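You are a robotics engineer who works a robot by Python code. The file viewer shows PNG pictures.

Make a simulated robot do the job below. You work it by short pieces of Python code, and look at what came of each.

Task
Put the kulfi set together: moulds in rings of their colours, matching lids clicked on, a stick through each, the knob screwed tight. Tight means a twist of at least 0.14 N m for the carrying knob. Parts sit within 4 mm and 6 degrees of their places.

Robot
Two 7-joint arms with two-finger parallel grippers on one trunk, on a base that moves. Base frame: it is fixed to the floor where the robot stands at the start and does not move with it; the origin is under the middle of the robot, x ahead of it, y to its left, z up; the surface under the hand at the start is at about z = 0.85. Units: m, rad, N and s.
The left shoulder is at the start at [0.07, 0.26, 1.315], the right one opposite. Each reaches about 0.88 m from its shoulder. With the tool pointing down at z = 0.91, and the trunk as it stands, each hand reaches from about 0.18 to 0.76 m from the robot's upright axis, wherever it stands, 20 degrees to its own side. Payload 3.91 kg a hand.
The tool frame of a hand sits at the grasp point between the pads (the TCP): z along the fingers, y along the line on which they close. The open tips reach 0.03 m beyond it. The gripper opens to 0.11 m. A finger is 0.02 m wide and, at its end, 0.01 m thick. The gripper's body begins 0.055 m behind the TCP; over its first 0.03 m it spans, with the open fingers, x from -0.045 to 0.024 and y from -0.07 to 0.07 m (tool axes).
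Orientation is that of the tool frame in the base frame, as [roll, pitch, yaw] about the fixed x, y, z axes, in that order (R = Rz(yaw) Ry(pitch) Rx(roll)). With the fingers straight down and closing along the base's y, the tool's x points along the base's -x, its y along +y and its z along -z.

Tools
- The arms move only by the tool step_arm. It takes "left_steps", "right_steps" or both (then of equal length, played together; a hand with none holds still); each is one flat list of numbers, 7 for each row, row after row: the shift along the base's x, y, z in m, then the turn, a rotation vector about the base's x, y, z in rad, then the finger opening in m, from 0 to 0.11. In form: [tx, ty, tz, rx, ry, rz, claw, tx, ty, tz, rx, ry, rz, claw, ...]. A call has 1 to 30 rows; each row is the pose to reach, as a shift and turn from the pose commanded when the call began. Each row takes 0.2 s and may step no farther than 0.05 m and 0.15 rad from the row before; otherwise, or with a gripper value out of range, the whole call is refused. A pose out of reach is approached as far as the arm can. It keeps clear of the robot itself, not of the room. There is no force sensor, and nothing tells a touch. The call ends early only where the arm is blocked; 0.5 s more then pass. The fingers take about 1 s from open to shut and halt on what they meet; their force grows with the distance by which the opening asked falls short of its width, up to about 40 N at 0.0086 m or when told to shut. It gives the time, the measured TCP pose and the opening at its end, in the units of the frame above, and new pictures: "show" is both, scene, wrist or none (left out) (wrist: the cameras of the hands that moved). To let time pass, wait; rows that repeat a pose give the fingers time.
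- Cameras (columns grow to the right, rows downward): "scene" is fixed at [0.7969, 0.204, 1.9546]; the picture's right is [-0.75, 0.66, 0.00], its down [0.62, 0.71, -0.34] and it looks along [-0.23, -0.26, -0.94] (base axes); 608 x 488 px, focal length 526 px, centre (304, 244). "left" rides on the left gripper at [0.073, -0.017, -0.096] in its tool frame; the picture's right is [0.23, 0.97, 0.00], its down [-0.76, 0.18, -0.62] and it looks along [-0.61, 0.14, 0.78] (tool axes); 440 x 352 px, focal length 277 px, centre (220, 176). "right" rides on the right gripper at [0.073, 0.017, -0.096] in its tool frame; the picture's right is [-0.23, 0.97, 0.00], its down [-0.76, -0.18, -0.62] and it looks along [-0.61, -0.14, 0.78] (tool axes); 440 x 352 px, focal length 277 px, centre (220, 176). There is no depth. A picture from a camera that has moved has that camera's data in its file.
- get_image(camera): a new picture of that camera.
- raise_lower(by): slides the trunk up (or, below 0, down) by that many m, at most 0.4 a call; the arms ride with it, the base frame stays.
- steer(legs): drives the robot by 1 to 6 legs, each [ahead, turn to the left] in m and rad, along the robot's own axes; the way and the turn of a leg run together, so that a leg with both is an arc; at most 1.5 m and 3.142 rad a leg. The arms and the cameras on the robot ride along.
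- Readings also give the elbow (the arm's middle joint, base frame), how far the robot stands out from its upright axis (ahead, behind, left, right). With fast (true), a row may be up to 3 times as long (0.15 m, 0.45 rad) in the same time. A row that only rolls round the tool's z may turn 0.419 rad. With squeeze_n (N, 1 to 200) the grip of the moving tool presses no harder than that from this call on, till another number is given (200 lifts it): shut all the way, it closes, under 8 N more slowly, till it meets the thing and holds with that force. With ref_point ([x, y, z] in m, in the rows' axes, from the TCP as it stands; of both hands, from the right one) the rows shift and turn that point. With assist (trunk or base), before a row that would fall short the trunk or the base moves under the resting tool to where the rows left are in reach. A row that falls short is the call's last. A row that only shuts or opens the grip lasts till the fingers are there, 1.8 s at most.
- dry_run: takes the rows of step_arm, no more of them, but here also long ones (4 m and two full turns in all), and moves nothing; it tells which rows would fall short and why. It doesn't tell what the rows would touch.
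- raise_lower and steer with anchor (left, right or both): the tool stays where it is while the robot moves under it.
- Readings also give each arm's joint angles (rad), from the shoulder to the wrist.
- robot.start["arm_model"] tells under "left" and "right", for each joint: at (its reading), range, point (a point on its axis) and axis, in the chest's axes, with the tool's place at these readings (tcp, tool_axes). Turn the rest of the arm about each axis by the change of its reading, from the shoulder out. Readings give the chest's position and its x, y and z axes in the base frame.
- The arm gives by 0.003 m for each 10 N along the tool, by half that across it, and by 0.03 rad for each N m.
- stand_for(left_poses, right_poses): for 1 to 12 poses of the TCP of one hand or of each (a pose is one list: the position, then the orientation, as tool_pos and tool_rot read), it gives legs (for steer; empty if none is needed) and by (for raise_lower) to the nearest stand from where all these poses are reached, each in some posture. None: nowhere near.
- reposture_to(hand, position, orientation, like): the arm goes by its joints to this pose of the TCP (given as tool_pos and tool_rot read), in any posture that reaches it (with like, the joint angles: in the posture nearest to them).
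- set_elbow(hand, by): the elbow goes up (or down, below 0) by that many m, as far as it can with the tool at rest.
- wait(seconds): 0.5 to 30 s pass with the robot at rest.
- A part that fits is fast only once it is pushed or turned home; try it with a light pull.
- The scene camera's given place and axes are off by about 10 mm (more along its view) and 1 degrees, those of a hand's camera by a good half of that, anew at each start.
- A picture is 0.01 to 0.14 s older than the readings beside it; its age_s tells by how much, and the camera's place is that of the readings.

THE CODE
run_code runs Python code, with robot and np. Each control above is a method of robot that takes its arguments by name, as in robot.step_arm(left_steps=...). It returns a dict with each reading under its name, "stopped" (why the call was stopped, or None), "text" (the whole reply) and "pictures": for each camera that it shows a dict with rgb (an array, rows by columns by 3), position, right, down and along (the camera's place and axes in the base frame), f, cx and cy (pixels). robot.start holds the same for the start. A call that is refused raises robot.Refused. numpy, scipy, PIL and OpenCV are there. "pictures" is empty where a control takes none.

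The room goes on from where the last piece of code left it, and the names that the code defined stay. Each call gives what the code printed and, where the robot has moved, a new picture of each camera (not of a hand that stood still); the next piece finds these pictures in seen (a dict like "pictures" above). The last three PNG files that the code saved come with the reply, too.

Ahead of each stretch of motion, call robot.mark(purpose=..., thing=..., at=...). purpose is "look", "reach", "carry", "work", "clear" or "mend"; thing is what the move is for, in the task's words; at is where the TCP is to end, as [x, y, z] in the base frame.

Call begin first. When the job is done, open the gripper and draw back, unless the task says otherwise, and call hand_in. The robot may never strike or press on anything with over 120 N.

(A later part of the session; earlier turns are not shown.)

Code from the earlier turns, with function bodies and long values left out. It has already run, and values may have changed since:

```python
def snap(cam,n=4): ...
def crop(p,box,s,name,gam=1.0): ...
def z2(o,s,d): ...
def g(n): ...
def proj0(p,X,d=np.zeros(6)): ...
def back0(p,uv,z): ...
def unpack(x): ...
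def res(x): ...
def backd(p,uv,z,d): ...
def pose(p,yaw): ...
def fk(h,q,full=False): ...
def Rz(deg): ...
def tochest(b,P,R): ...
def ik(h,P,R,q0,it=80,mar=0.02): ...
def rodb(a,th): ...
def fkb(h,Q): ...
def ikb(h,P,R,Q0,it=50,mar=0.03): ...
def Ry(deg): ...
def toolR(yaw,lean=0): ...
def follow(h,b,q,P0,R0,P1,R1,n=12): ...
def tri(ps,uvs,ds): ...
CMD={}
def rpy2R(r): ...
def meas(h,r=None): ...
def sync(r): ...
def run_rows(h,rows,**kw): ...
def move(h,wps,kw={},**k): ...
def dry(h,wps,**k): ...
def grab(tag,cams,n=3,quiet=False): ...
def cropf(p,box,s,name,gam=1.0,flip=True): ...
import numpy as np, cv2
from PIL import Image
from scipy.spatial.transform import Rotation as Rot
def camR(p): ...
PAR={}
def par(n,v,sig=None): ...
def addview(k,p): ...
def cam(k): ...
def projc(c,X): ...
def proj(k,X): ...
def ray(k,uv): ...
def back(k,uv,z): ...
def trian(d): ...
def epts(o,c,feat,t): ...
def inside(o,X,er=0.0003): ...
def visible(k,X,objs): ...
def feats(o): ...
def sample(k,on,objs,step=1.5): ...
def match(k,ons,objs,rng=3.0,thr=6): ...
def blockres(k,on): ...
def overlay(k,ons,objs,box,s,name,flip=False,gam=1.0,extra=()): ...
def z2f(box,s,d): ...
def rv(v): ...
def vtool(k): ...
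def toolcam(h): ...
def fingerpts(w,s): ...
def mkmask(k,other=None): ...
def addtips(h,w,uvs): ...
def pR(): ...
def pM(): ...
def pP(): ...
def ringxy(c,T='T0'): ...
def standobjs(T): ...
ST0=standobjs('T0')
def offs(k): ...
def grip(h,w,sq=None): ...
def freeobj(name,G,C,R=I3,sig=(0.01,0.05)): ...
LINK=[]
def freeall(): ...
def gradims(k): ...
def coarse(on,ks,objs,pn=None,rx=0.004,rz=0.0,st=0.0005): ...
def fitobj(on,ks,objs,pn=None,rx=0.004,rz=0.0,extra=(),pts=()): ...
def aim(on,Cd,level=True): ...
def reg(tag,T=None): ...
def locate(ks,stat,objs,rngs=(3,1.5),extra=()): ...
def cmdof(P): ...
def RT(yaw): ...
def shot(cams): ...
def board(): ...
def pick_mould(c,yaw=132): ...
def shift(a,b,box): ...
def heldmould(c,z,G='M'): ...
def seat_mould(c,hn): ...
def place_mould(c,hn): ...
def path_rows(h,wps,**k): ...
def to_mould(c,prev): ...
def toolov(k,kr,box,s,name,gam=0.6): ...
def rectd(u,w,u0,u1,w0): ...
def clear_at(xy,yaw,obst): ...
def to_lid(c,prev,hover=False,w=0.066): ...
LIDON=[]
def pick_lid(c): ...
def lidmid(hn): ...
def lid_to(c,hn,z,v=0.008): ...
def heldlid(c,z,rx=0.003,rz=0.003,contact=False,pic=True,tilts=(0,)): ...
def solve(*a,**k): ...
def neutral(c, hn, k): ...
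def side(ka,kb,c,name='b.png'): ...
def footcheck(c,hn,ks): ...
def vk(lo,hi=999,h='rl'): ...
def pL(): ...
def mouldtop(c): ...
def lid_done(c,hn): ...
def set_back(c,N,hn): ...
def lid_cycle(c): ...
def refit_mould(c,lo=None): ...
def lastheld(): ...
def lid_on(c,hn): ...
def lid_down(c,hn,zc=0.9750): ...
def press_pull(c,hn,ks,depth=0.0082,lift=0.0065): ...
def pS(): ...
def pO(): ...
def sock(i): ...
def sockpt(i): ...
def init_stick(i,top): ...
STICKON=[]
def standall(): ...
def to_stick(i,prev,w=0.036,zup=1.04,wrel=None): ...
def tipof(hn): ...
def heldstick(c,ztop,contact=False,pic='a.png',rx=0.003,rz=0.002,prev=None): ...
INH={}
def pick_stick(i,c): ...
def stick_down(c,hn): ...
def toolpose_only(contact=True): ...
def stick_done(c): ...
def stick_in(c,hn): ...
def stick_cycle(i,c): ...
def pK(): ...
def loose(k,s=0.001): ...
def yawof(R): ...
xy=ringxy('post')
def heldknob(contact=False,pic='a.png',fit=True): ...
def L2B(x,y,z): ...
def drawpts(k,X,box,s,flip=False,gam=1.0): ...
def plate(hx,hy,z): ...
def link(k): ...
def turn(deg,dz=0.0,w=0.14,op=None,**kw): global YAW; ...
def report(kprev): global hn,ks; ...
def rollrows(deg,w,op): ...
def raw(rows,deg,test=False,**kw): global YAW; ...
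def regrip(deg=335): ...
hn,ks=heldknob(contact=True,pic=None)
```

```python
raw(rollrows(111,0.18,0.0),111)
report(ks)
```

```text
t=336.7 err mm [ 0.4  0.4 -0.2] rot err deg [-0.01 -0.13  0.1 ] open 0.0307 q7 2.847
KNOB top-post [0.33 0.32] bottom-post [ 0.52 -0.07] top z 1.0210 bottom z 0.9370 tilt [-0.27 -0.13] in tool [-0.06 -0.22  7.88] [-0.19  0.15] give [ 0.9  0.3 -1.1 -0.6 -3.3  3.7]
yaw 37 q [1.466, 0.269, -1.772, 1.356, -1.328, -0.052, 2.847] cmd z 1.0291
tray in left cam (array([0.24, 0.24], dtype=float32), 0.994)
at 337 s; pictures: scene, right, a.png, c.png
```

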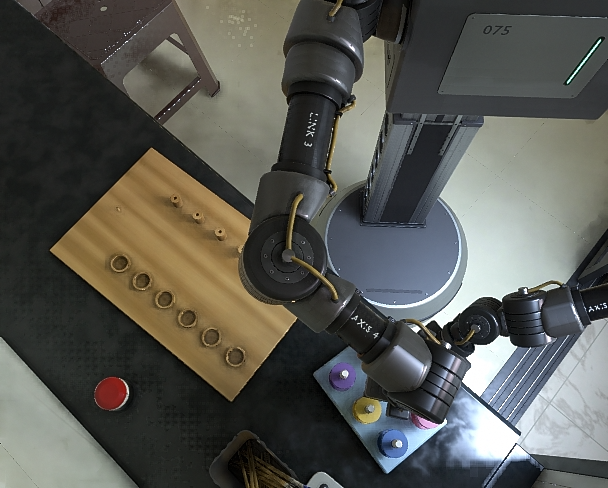

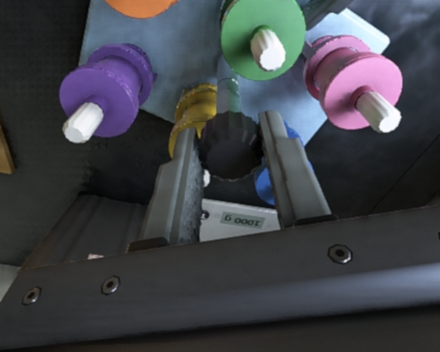

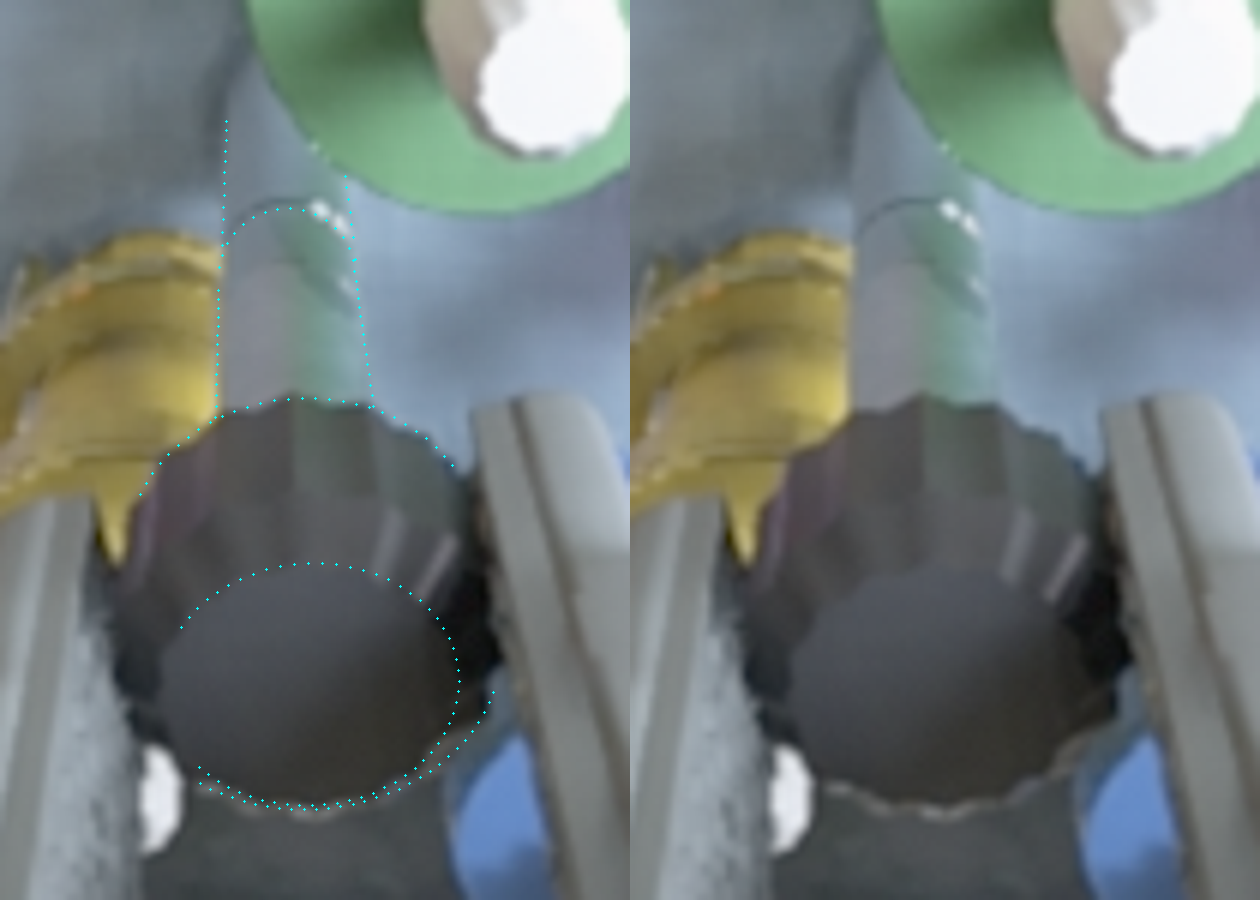

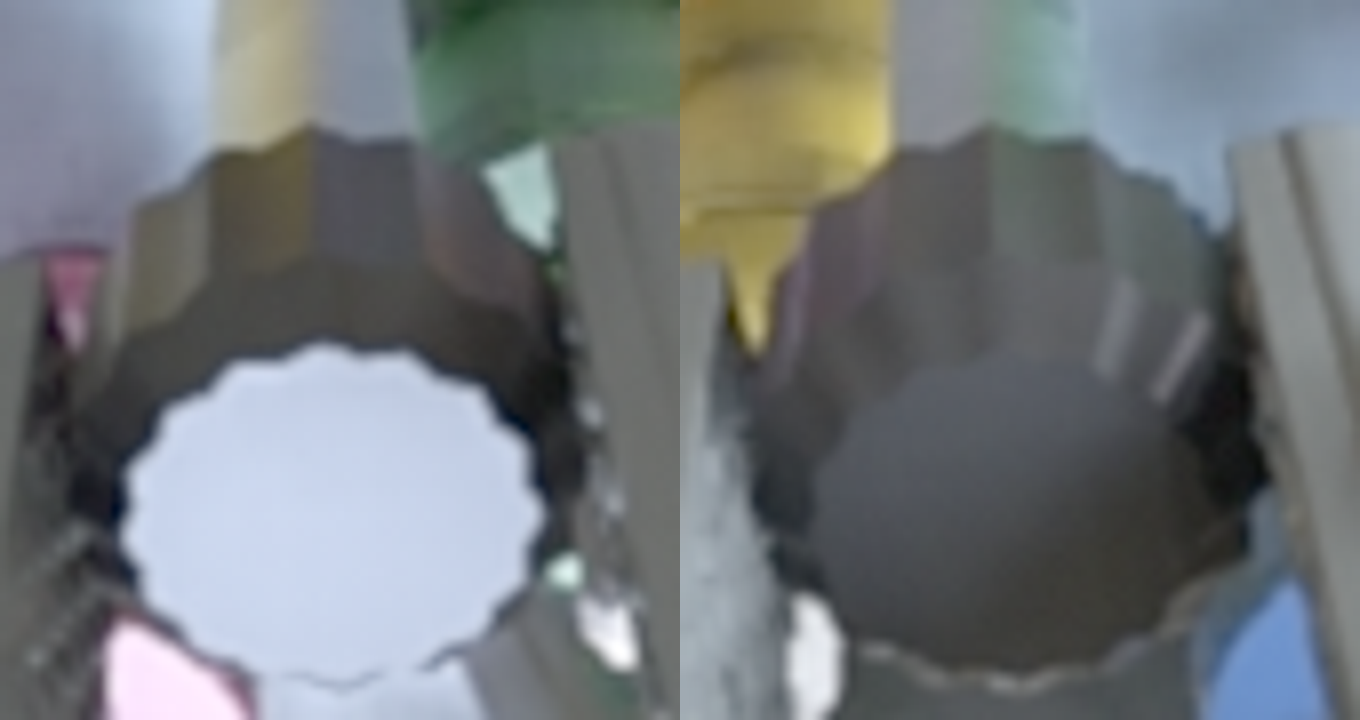

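```python
def regrip(deg=335,dz=0.0):
    rows=[[0,0,0,0,0,0,0.043]]+rollrows(-deg,0.29 if dz else 0.33,0.043); rows[-1][2]=dz
    assert raw(rows,-deg,test=True)
    robot.mark(purpose='work',thing='carrying knob (new grip to turn on)',at=CMD['right'][0].tolist())
    raw(rows,-deg)
    robot.mark(purpose='work',thing='carrying knob (screw it on)',at=CMD['right'][0].tolist())
    grip('right',0.0,20)
regrip(dz=-0.0015)
INH['hK']=(np.array([0.0001,-0.0003,0.0068]),np.array([0,0,-1.]))
hn,ks=heldknob(contact=True,pic=None); KS4=ks[0]
raw(rollrows(101,0.16,0.0),101)
report(ks)
```

```text
23 every row is in reach
t=342.1 err mm [0.2 0.8 1.2] rot err deg [ 0.05  0.04 -0.06] open 0.0428 q7 -2.754
right t=343.0 pos [0.637  0.2613 1.0289] err mm [-0.1  0.2  1.3] rot err deg [ 0.06 -0.02 -0.06] open 0.0305 rows 1
KNOB top-post [-0.17 -0.2 ] bottom-post [-0.05 -0.31] top z 1.0221 bottom z 0.9381 tilt [-0.08 -0.08] in tool [-0.11 -0.4   6.62] [-0.07  0.04] give [ 0.4 -0.   0.3 -0.5 -2.5  0.2]
t=346.0 err mm [0.3 0.7 1. ] rot err deg [-0.09  0.12  0.09] open 0.0305 q7 -1.166
KNOB top-post [ 0.15 -0.37] bottom-post [ 0.21 -0.24] top z 1.0210 bottom z 0.9370 tilt [ 0.09 -0.04] in tool [-0.48 -0.27  7.34] [-0.27 -0.09] give [ 1.2 -0.1 -0.1 -3.2  0.7 -0.1]
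yaw 271 q [1.557, 0.237, -1.984, 1.386, -1.161, 0.063, -1.166] cmd z 1.0276
tray in left cam (array([0.22, 0.23], dtype=float32), 0.993)
at 346 s; pictures: scene, right, a.png, c.png
```

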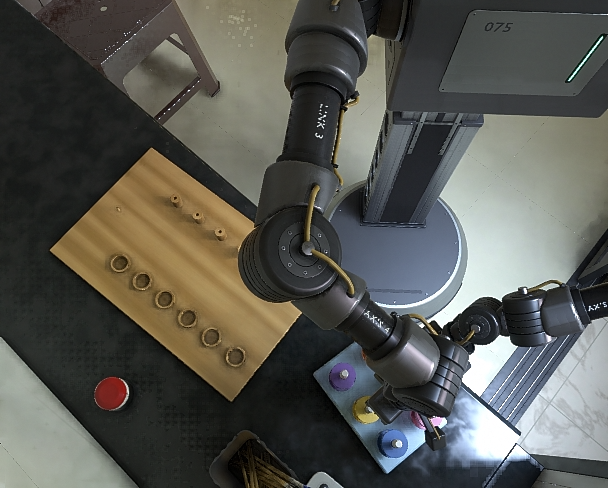

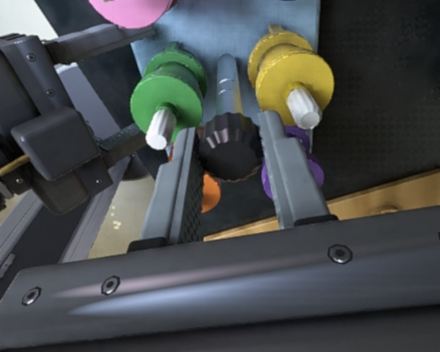

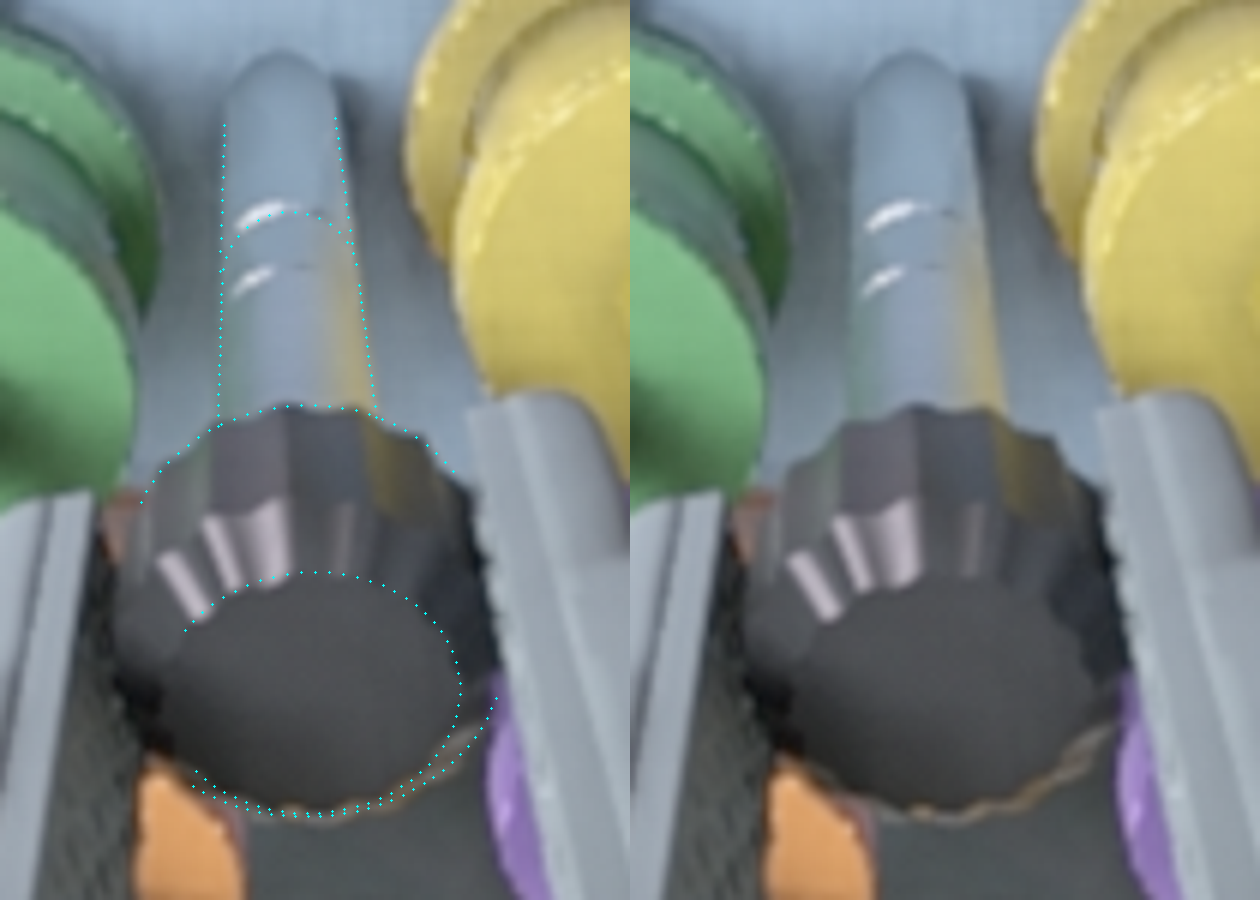

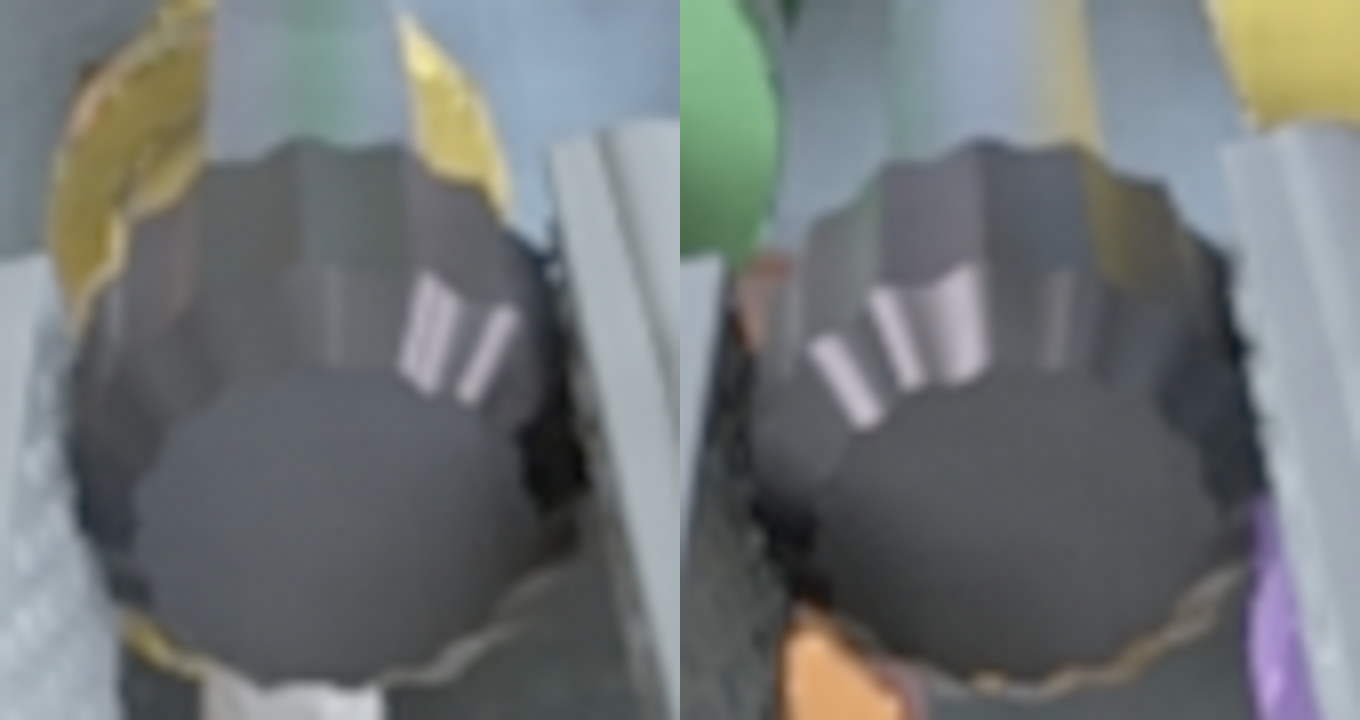

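```python
raw(rollrows(124,0.16,0.0),124)
report(ks)
```

```text
t=349.4 err mm [ 1.2 -1.3  0.4] rot err deg [-0.03 -0.06 -0.41] open 0.0305 q7 0.97
KNOB top-post [ 0.25 -0.03] bottom-post [ 0.13 -0.38] top z 1.0216 bottom z 0.9376 tilt [-0.24  0.08] in tool [ 0.03 -0.2   6.59] [-0.03 -0.16] give [ 0.9 -0.4 -0.2 -1.5  0.4 -5.2]
yaw 147 q [1.513, 0.255, -1.885, 1.374, -1.239, 0.01, 0.97] cmd z 1.0276
tray in left cam (array([0.26, 0.25], dtype=float32), 0.994)
at 349 s; pictures: scene, right, a.png, c.png
```

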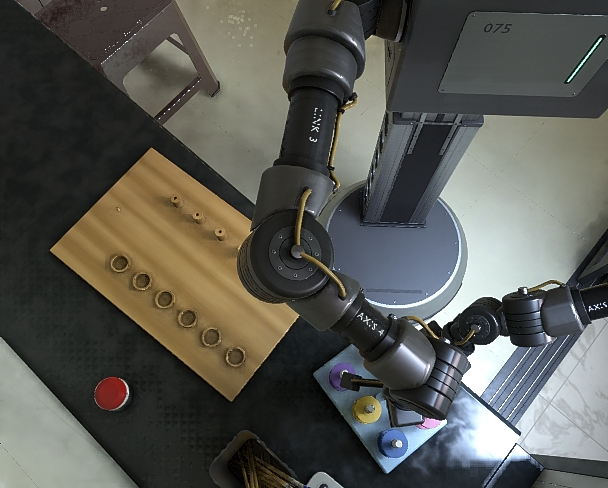

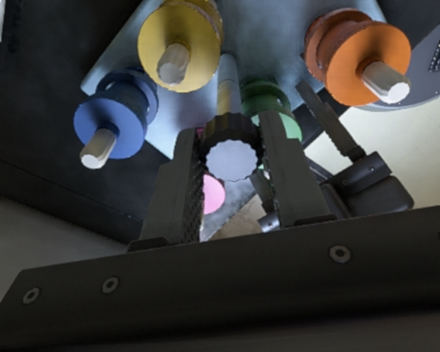

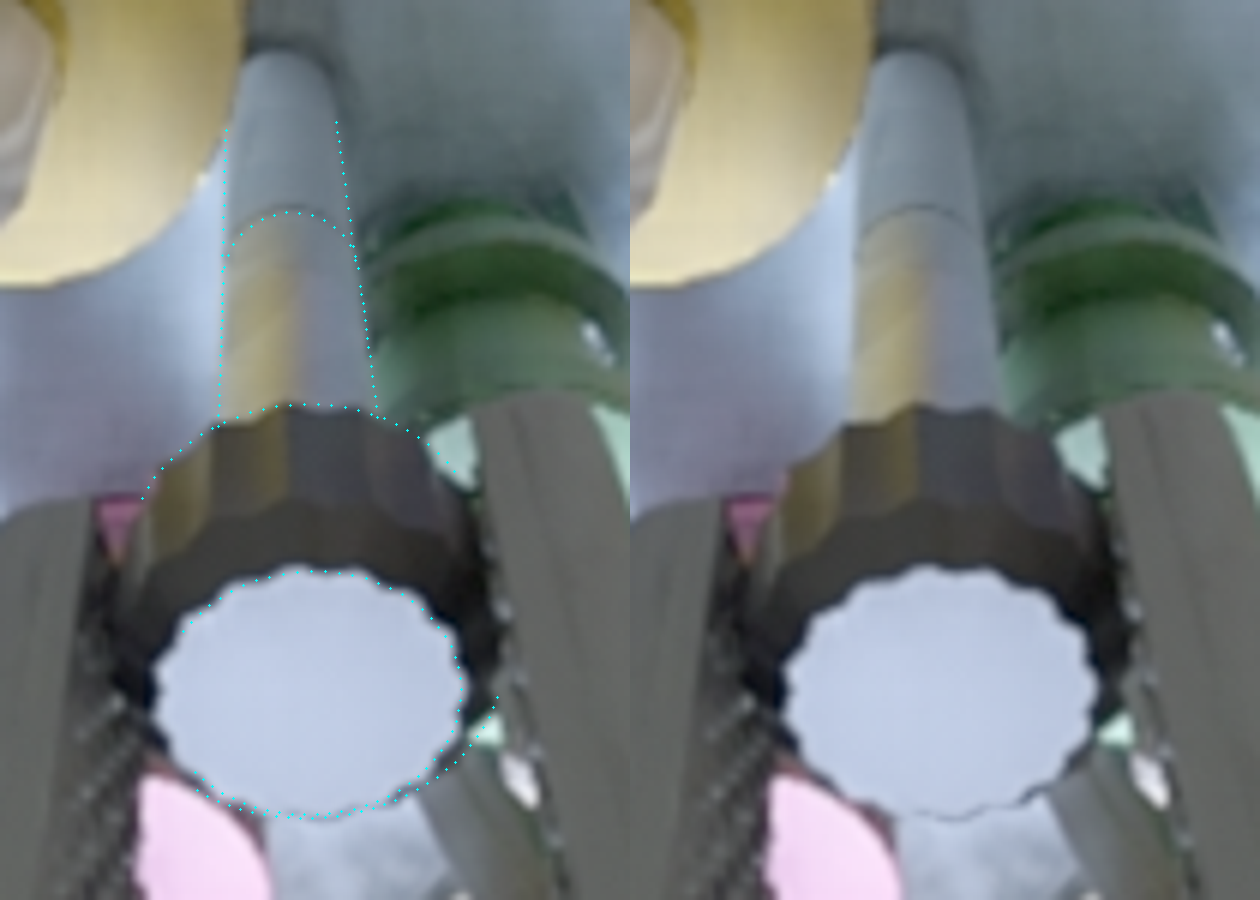

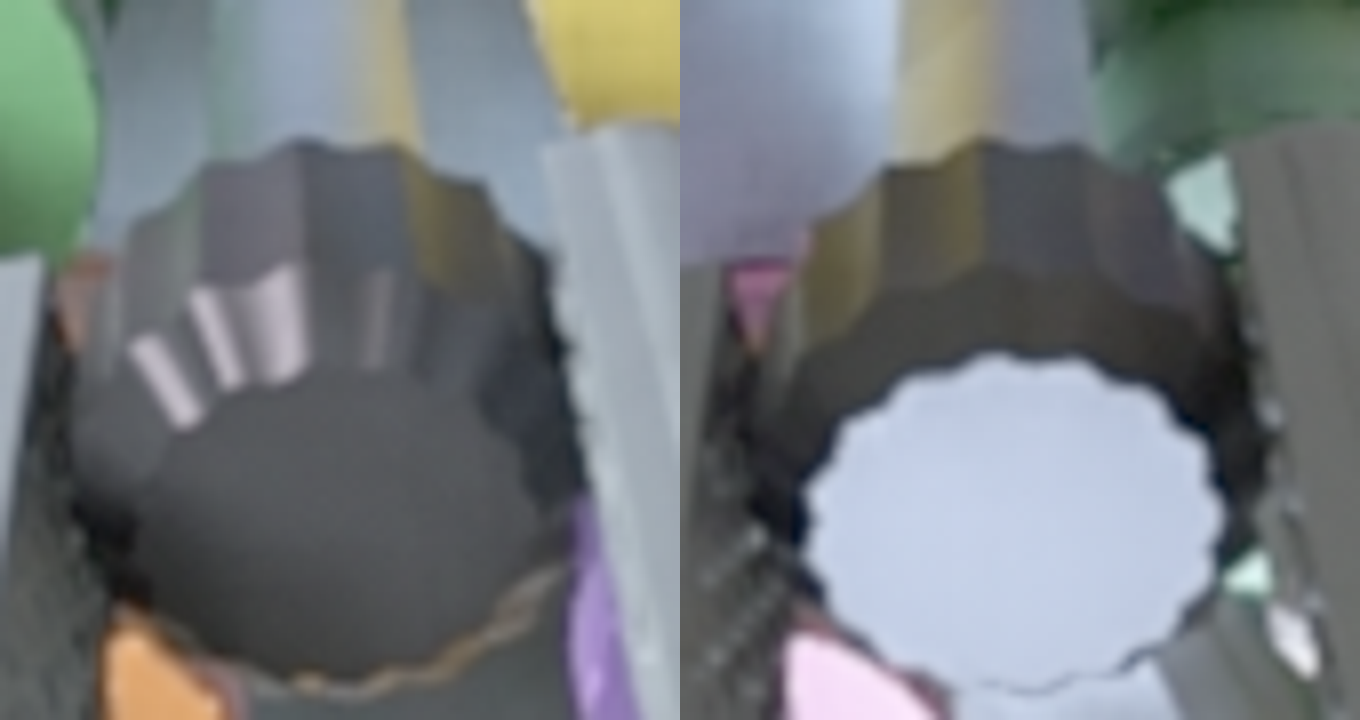

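```python
raw(rollrows(110,0.16,0.0),110)
report(ks)
```

```text
t=352.3 err mm [ 0.7 -1.3  0.1] rot err deg [-0.07  0.04  0.04] open 0.0305 q7 2.857
KNOB top-post [0.2  0.16] bottom-post [ 0.19 -0.13] top z 1.0204 bottom z 0.9364 tilt [-0.2   0.01] in tool [-0.44 -0.25  7.56] [0.03 0.05] give [ 0.5 -0.1 -0.5 -3.2  1.   2.1]
yaw 37 q [1.48, 0.264, -1.813, 1.356, -1.293, -0.026, 2.857] cmd z 1.0276
tray in left cam (array([0.32, 0.22], dtype=float32), 0.992)
at 352 s; pictures: scene, right, a.png, c.png
```

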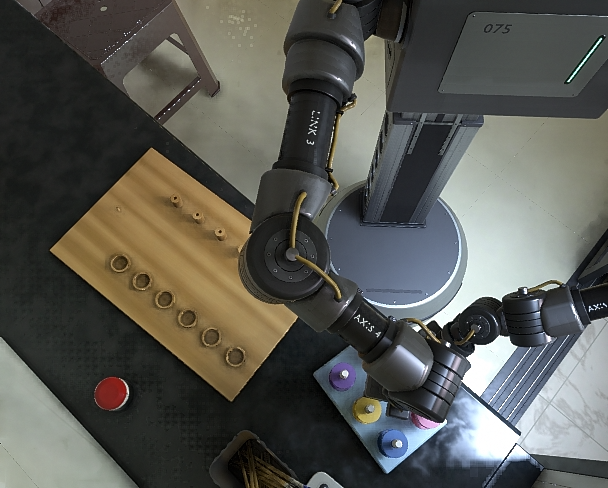

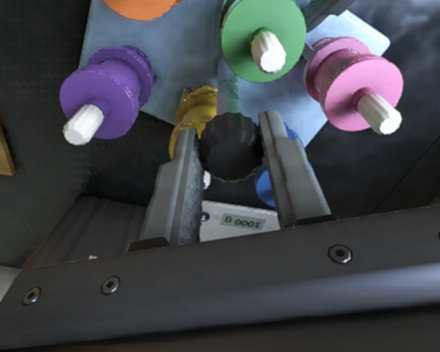

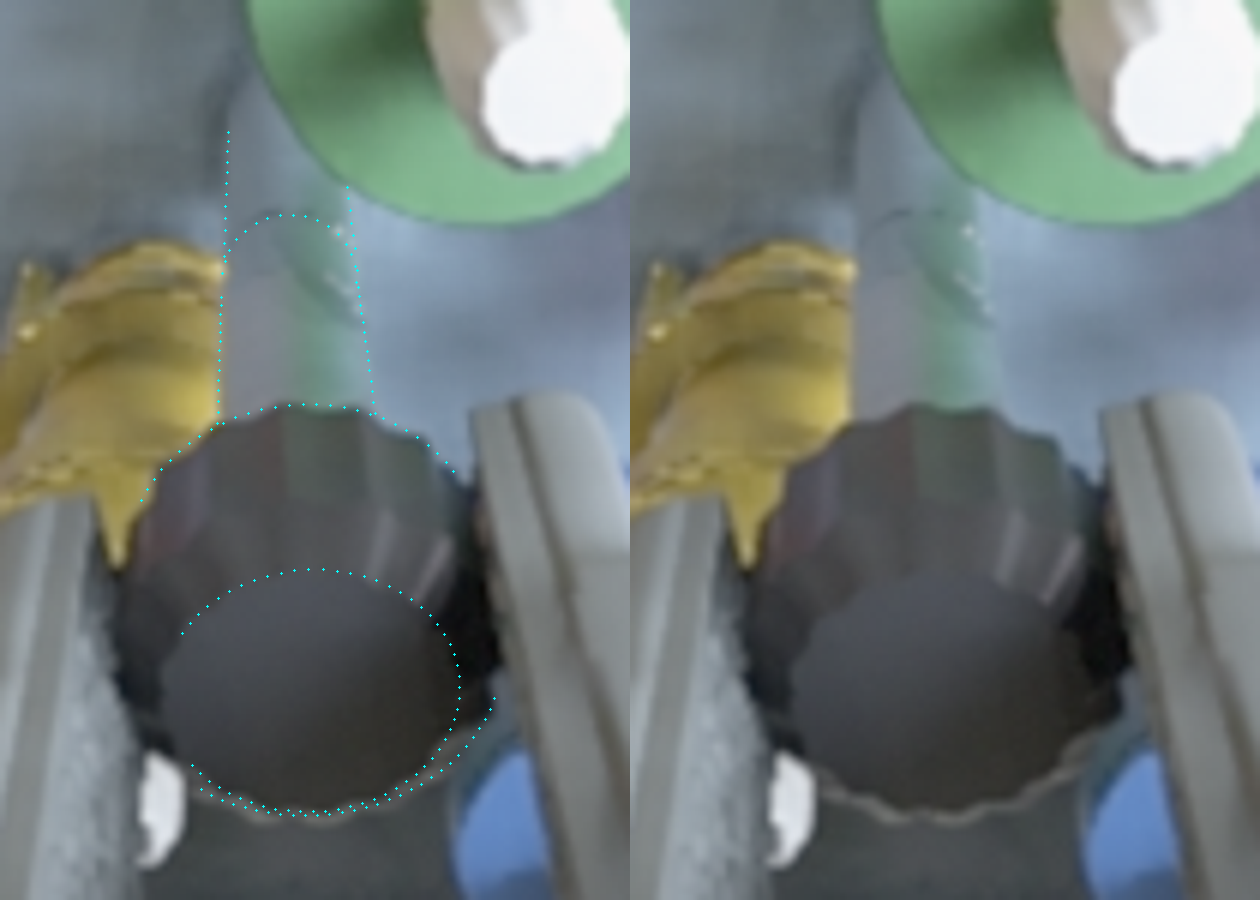

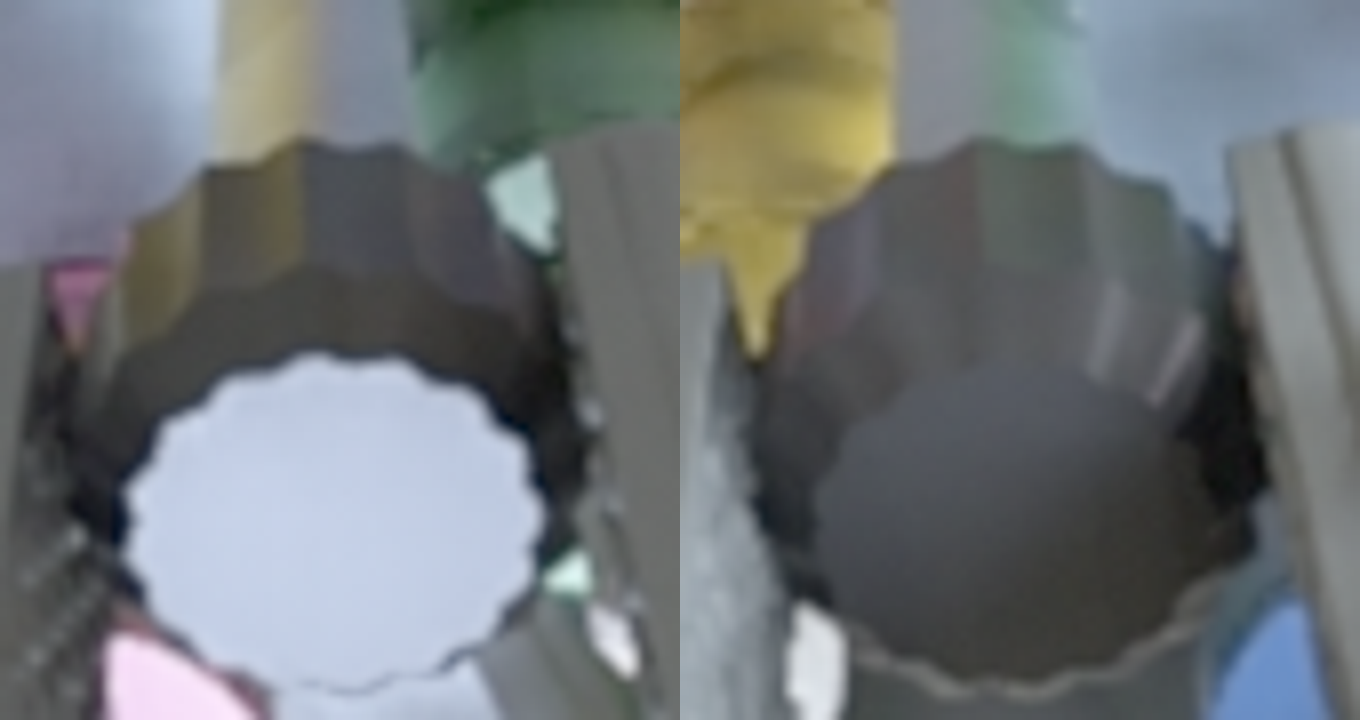

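```python
regrip(dz=-0.0008)
hn,ks=heldknob(contact=True,pic=None); KS5=ks[0]
raw(rollrows(101,0.13,0.0),101)
report(ks)
```

```text
23 every row is in reach
t=357.5 err mm [ 0.1 -0.2  1.7] rot err deg [ 0.25 -0.1   0.12] open 0.0429 q7 -2.775
right t=358.5 pos [0.6365 0.2604 1.0289] err mm [-0.6 -0.7  2.1] rot err deg [-0.2   0.04 -0.06] open 0.0309 rows 1
KNOB top-post [-0.07 -0.01] bottom-post [-0.59 -0.43] top z 1.0212 bottom z 0.9372 tilt [-0.28  0.35] in tool [ 0.18 -0.35  6.55] [-0.34 -0.  ] give [ 0.8  0.2  0.1 -3.8  0.3 -0.2]
t=362.0 err mm [-0.5 -0.4  1.9] rot err deg [0.14 0.12 0.44] open 0.0308 q7 -1.182
KNOB top-post [ 0.06 -0.53] bottom-post [0.18 0.03] top z 1.0198 bottom z 0.9358 tilt [ 0.38 -0.08] in tool [-0.62 -0.32  7.49] [-0.36 -0.21] give [ 1.2 -0.1 -0.4  0.2  2.1  6.4]
yaw 271 q [1.548, 0.248, -1.951, 1.389, -1.187, 0.049, -1.182] cmd z 1.0268
tray in left cam (array([0.31, 0.19], dtype=float32), 0.992)
at 362 s; pictures: scene, right, a.png, c.png
```

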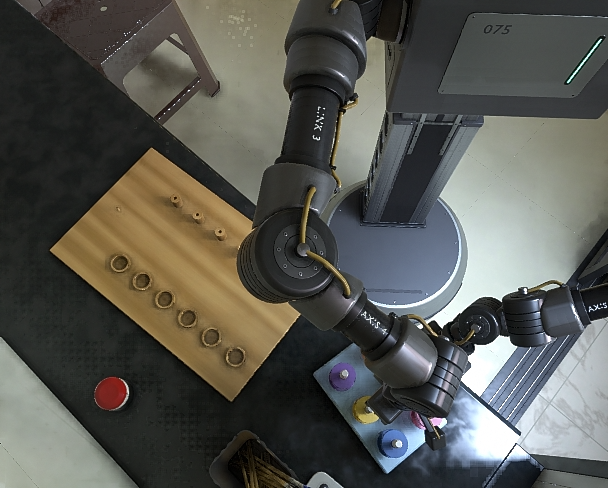

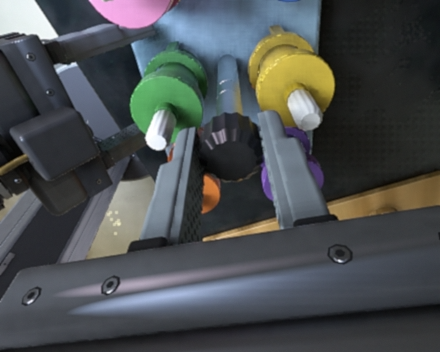

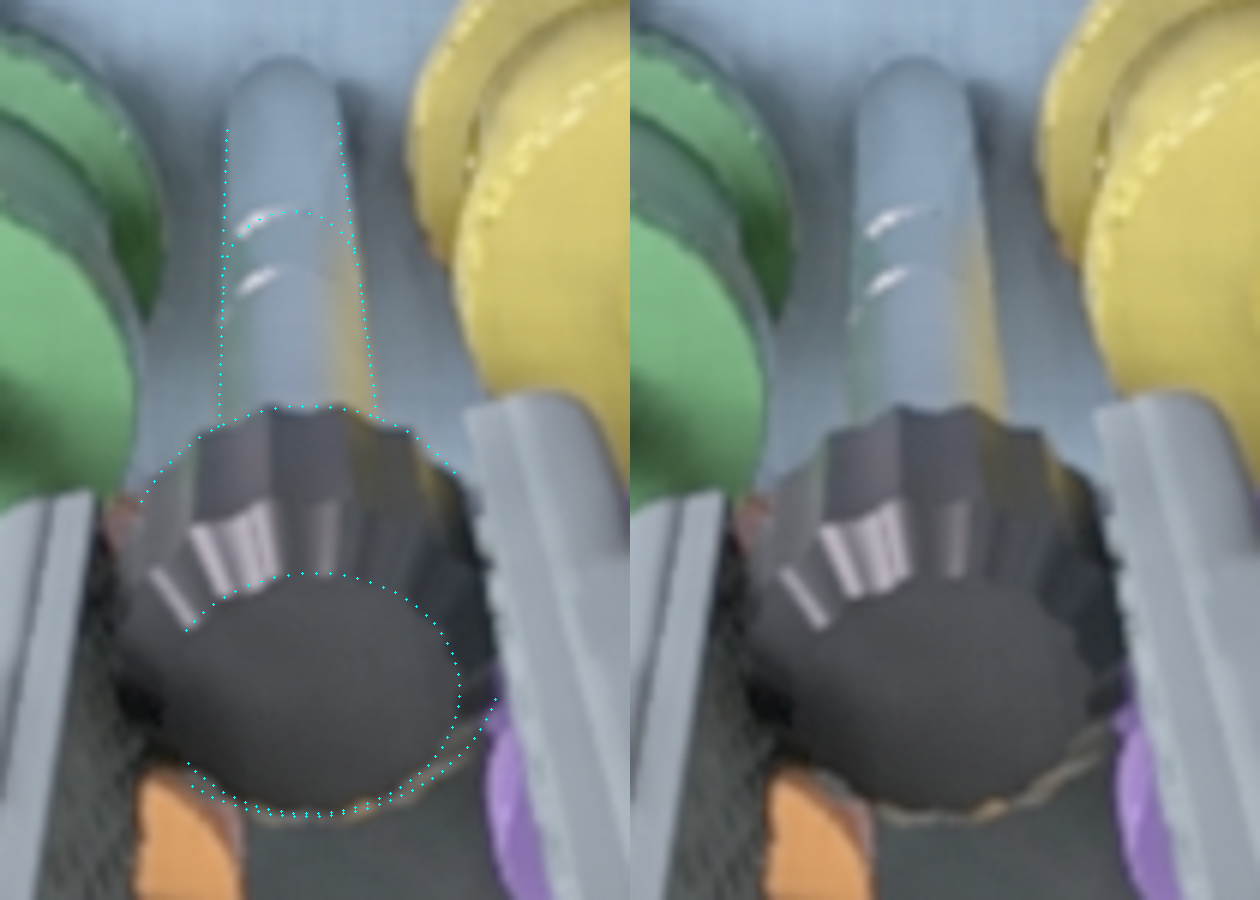

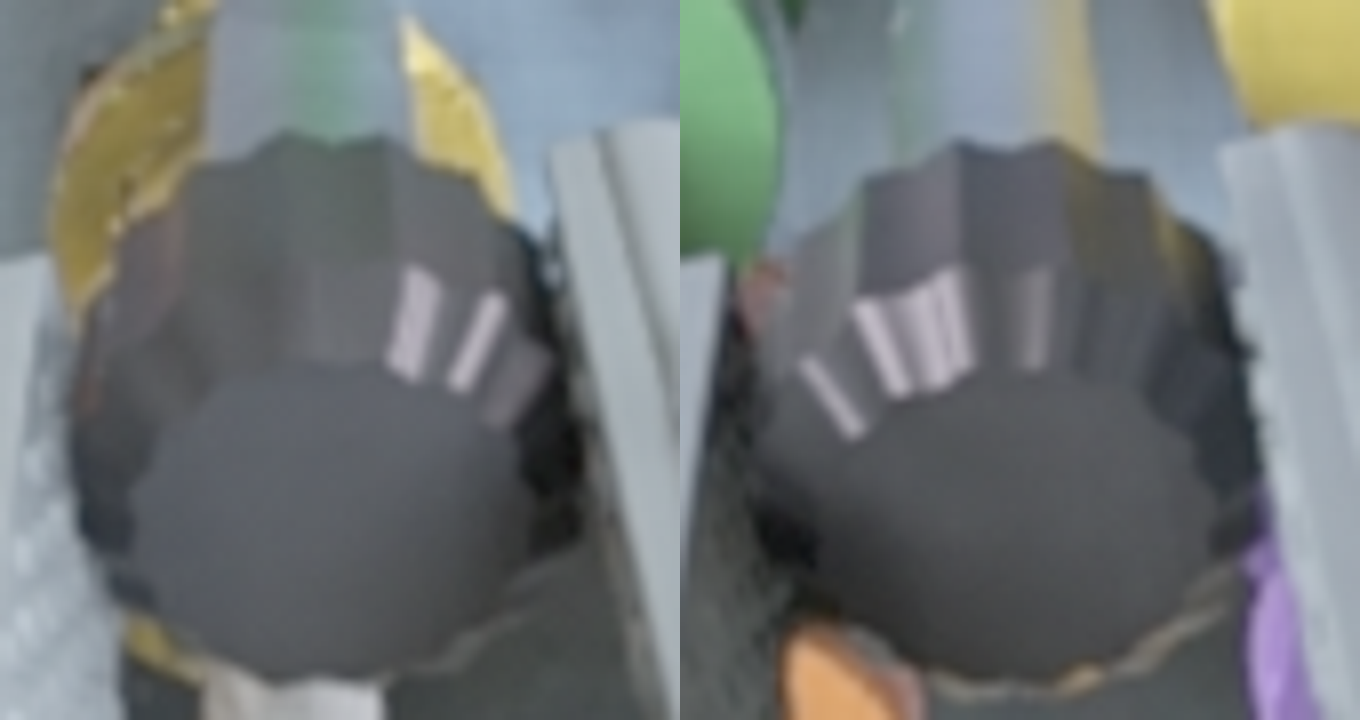

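```python
robot.mark(purpose='work',thing='carrying knob (tighten)',at=CMD['right'][0].tolist())
raw(rollrows(12,0.05,0.0),12)
report(ks)
```

```text
t=363.5 err mm [ 0.8 -0.6  1.5] rot err deg [-0.09 -0.03  0.63] open 0.0312 q7 -0.99
KNOB top-post [-0.17 -0.25] bottom-post [0.36 0.19] top z 1.0202 bottom z 0.9362 tilt [ 0.3  -0.36] in tool [-0.89 -0.36  7.31] [-0.54 -0.3 ] give [ 1.1  0.4 -0.1 -3.1  0.5 10.3]
yaw 259 q [1.531, 0.25, -1.913, 1.379, -1.218, 0.03, -0.99] cmd z 1.0268
tray in left cam (array([0.29, 0.19], dtype=float32), 0.992)
at 363 s; pictures: scene, right, a.png, c.png
```

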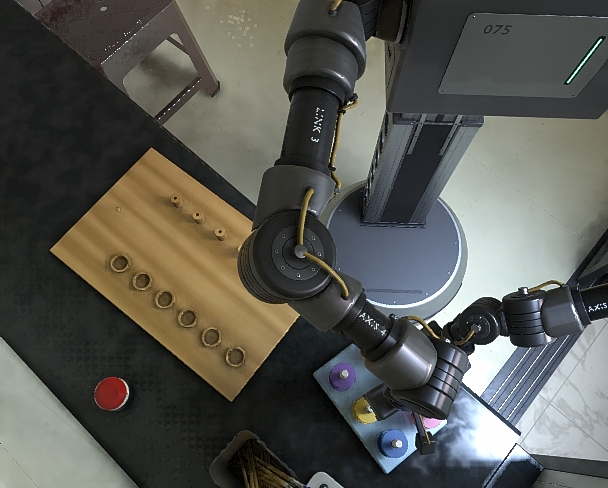

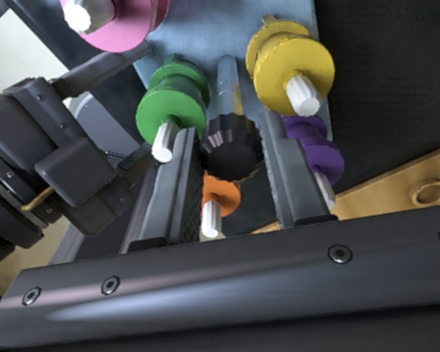

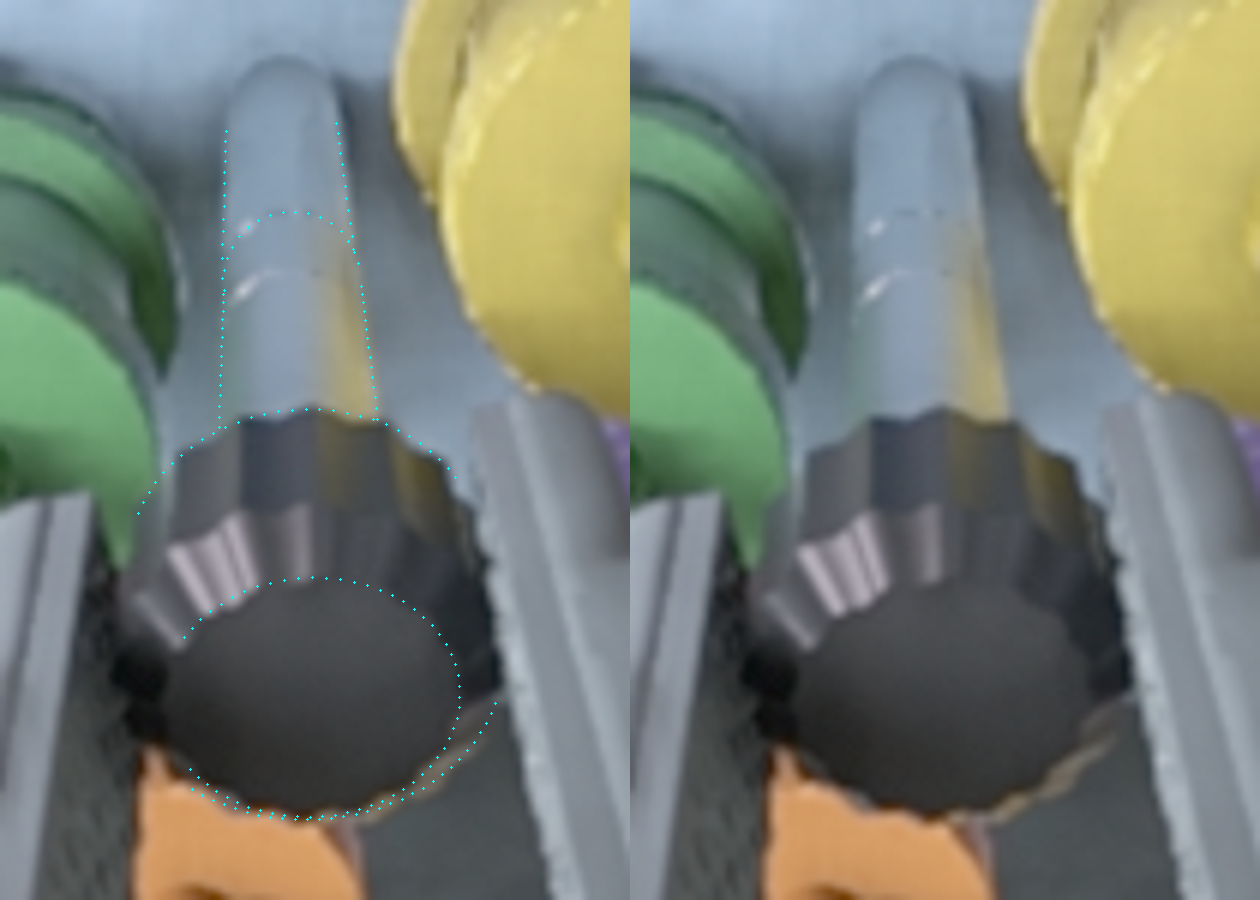

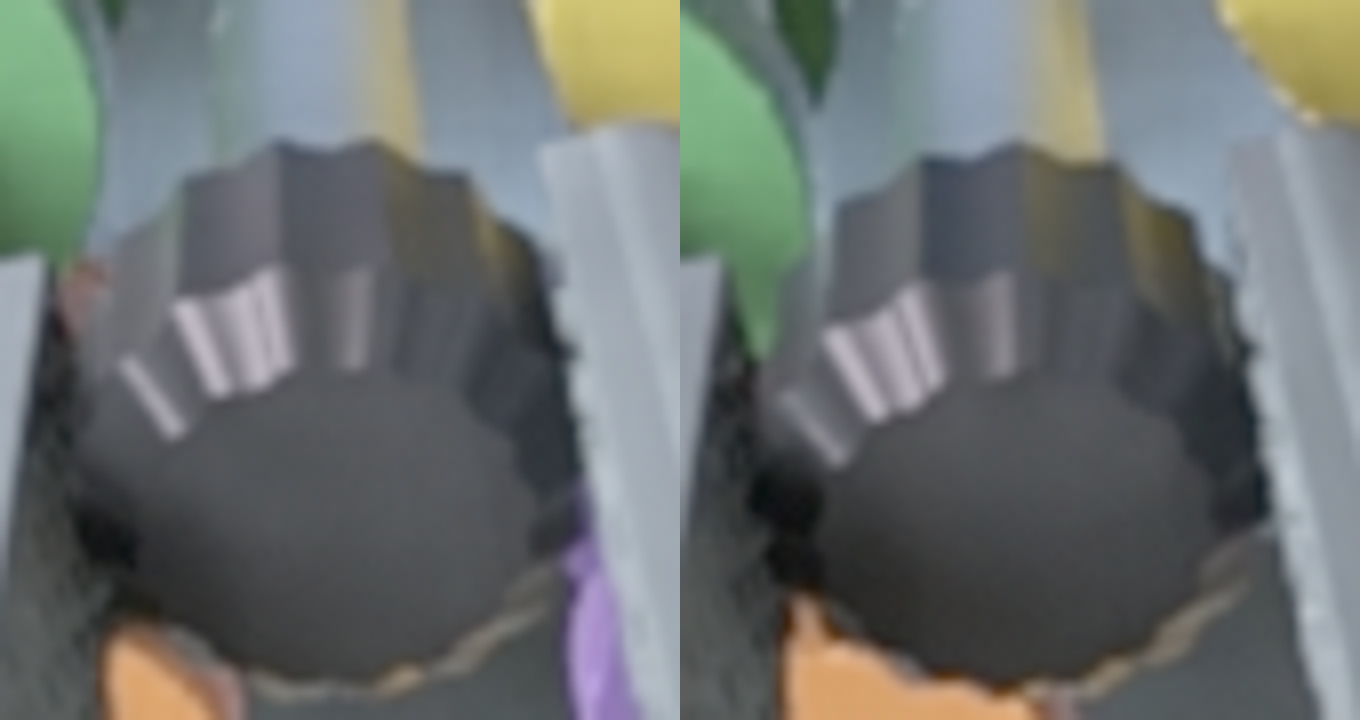

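```python
kT=ks[0]; oT=offs(kT).copy(); rT=np.degrees(Rot.from_matrix(meas('right')[1]@CMD['right'][1].T).as_rotvec())
robot.mark(purpose='clear',thing='carrying knob',at=[xy[0],xy[1],1.12])
grip('right',0.05)
ks=shot(['right']); LINK[:]=[l for l in LINK if 'v'+ks[0] not in l[1]]; ob=standall()+['Kon']
locate(ks,ST0+LIDON+STICKON,ob,rngs=(4,2.5,1.5))
o2=offs(ks[0]); print('spring-back (mm, mrad)',np.round((o2-oT)*1e3,1),'-> twist about %.2f N m'%((oT-o2)[5]/0.03))
PAR['oKon'][2]=1.020; fitobj('Kon',ks,ob,rx=0.001,rz=0.001); print(PAR['oKon'],PAR['oKon'][:2]-xy)
Image.fromarray(np.hstack([overlay(k,[],[],(190,45,275,190),7,None,gam=0.55) for k in (kT,ks[0])])).save('c.png')
```

```text
right t=364.0 pos [0.6376 0.2593 1.0277] err mm [ 0.5 -1.8  0.9] rot err deg [-0.04 -0.05  0.06] open 0.0499 rows 1
spring-back (mm, mrad) [-0.8 -0.4  0.4  0.2 -1.2 -8.7] -> twist about 0.29 N m
[ 0.6383  0.2605  1.0206  0.0004 -0.0045] [-0.0001 -0.    ]
at 364 s; pictures: scene, right, c.png
```

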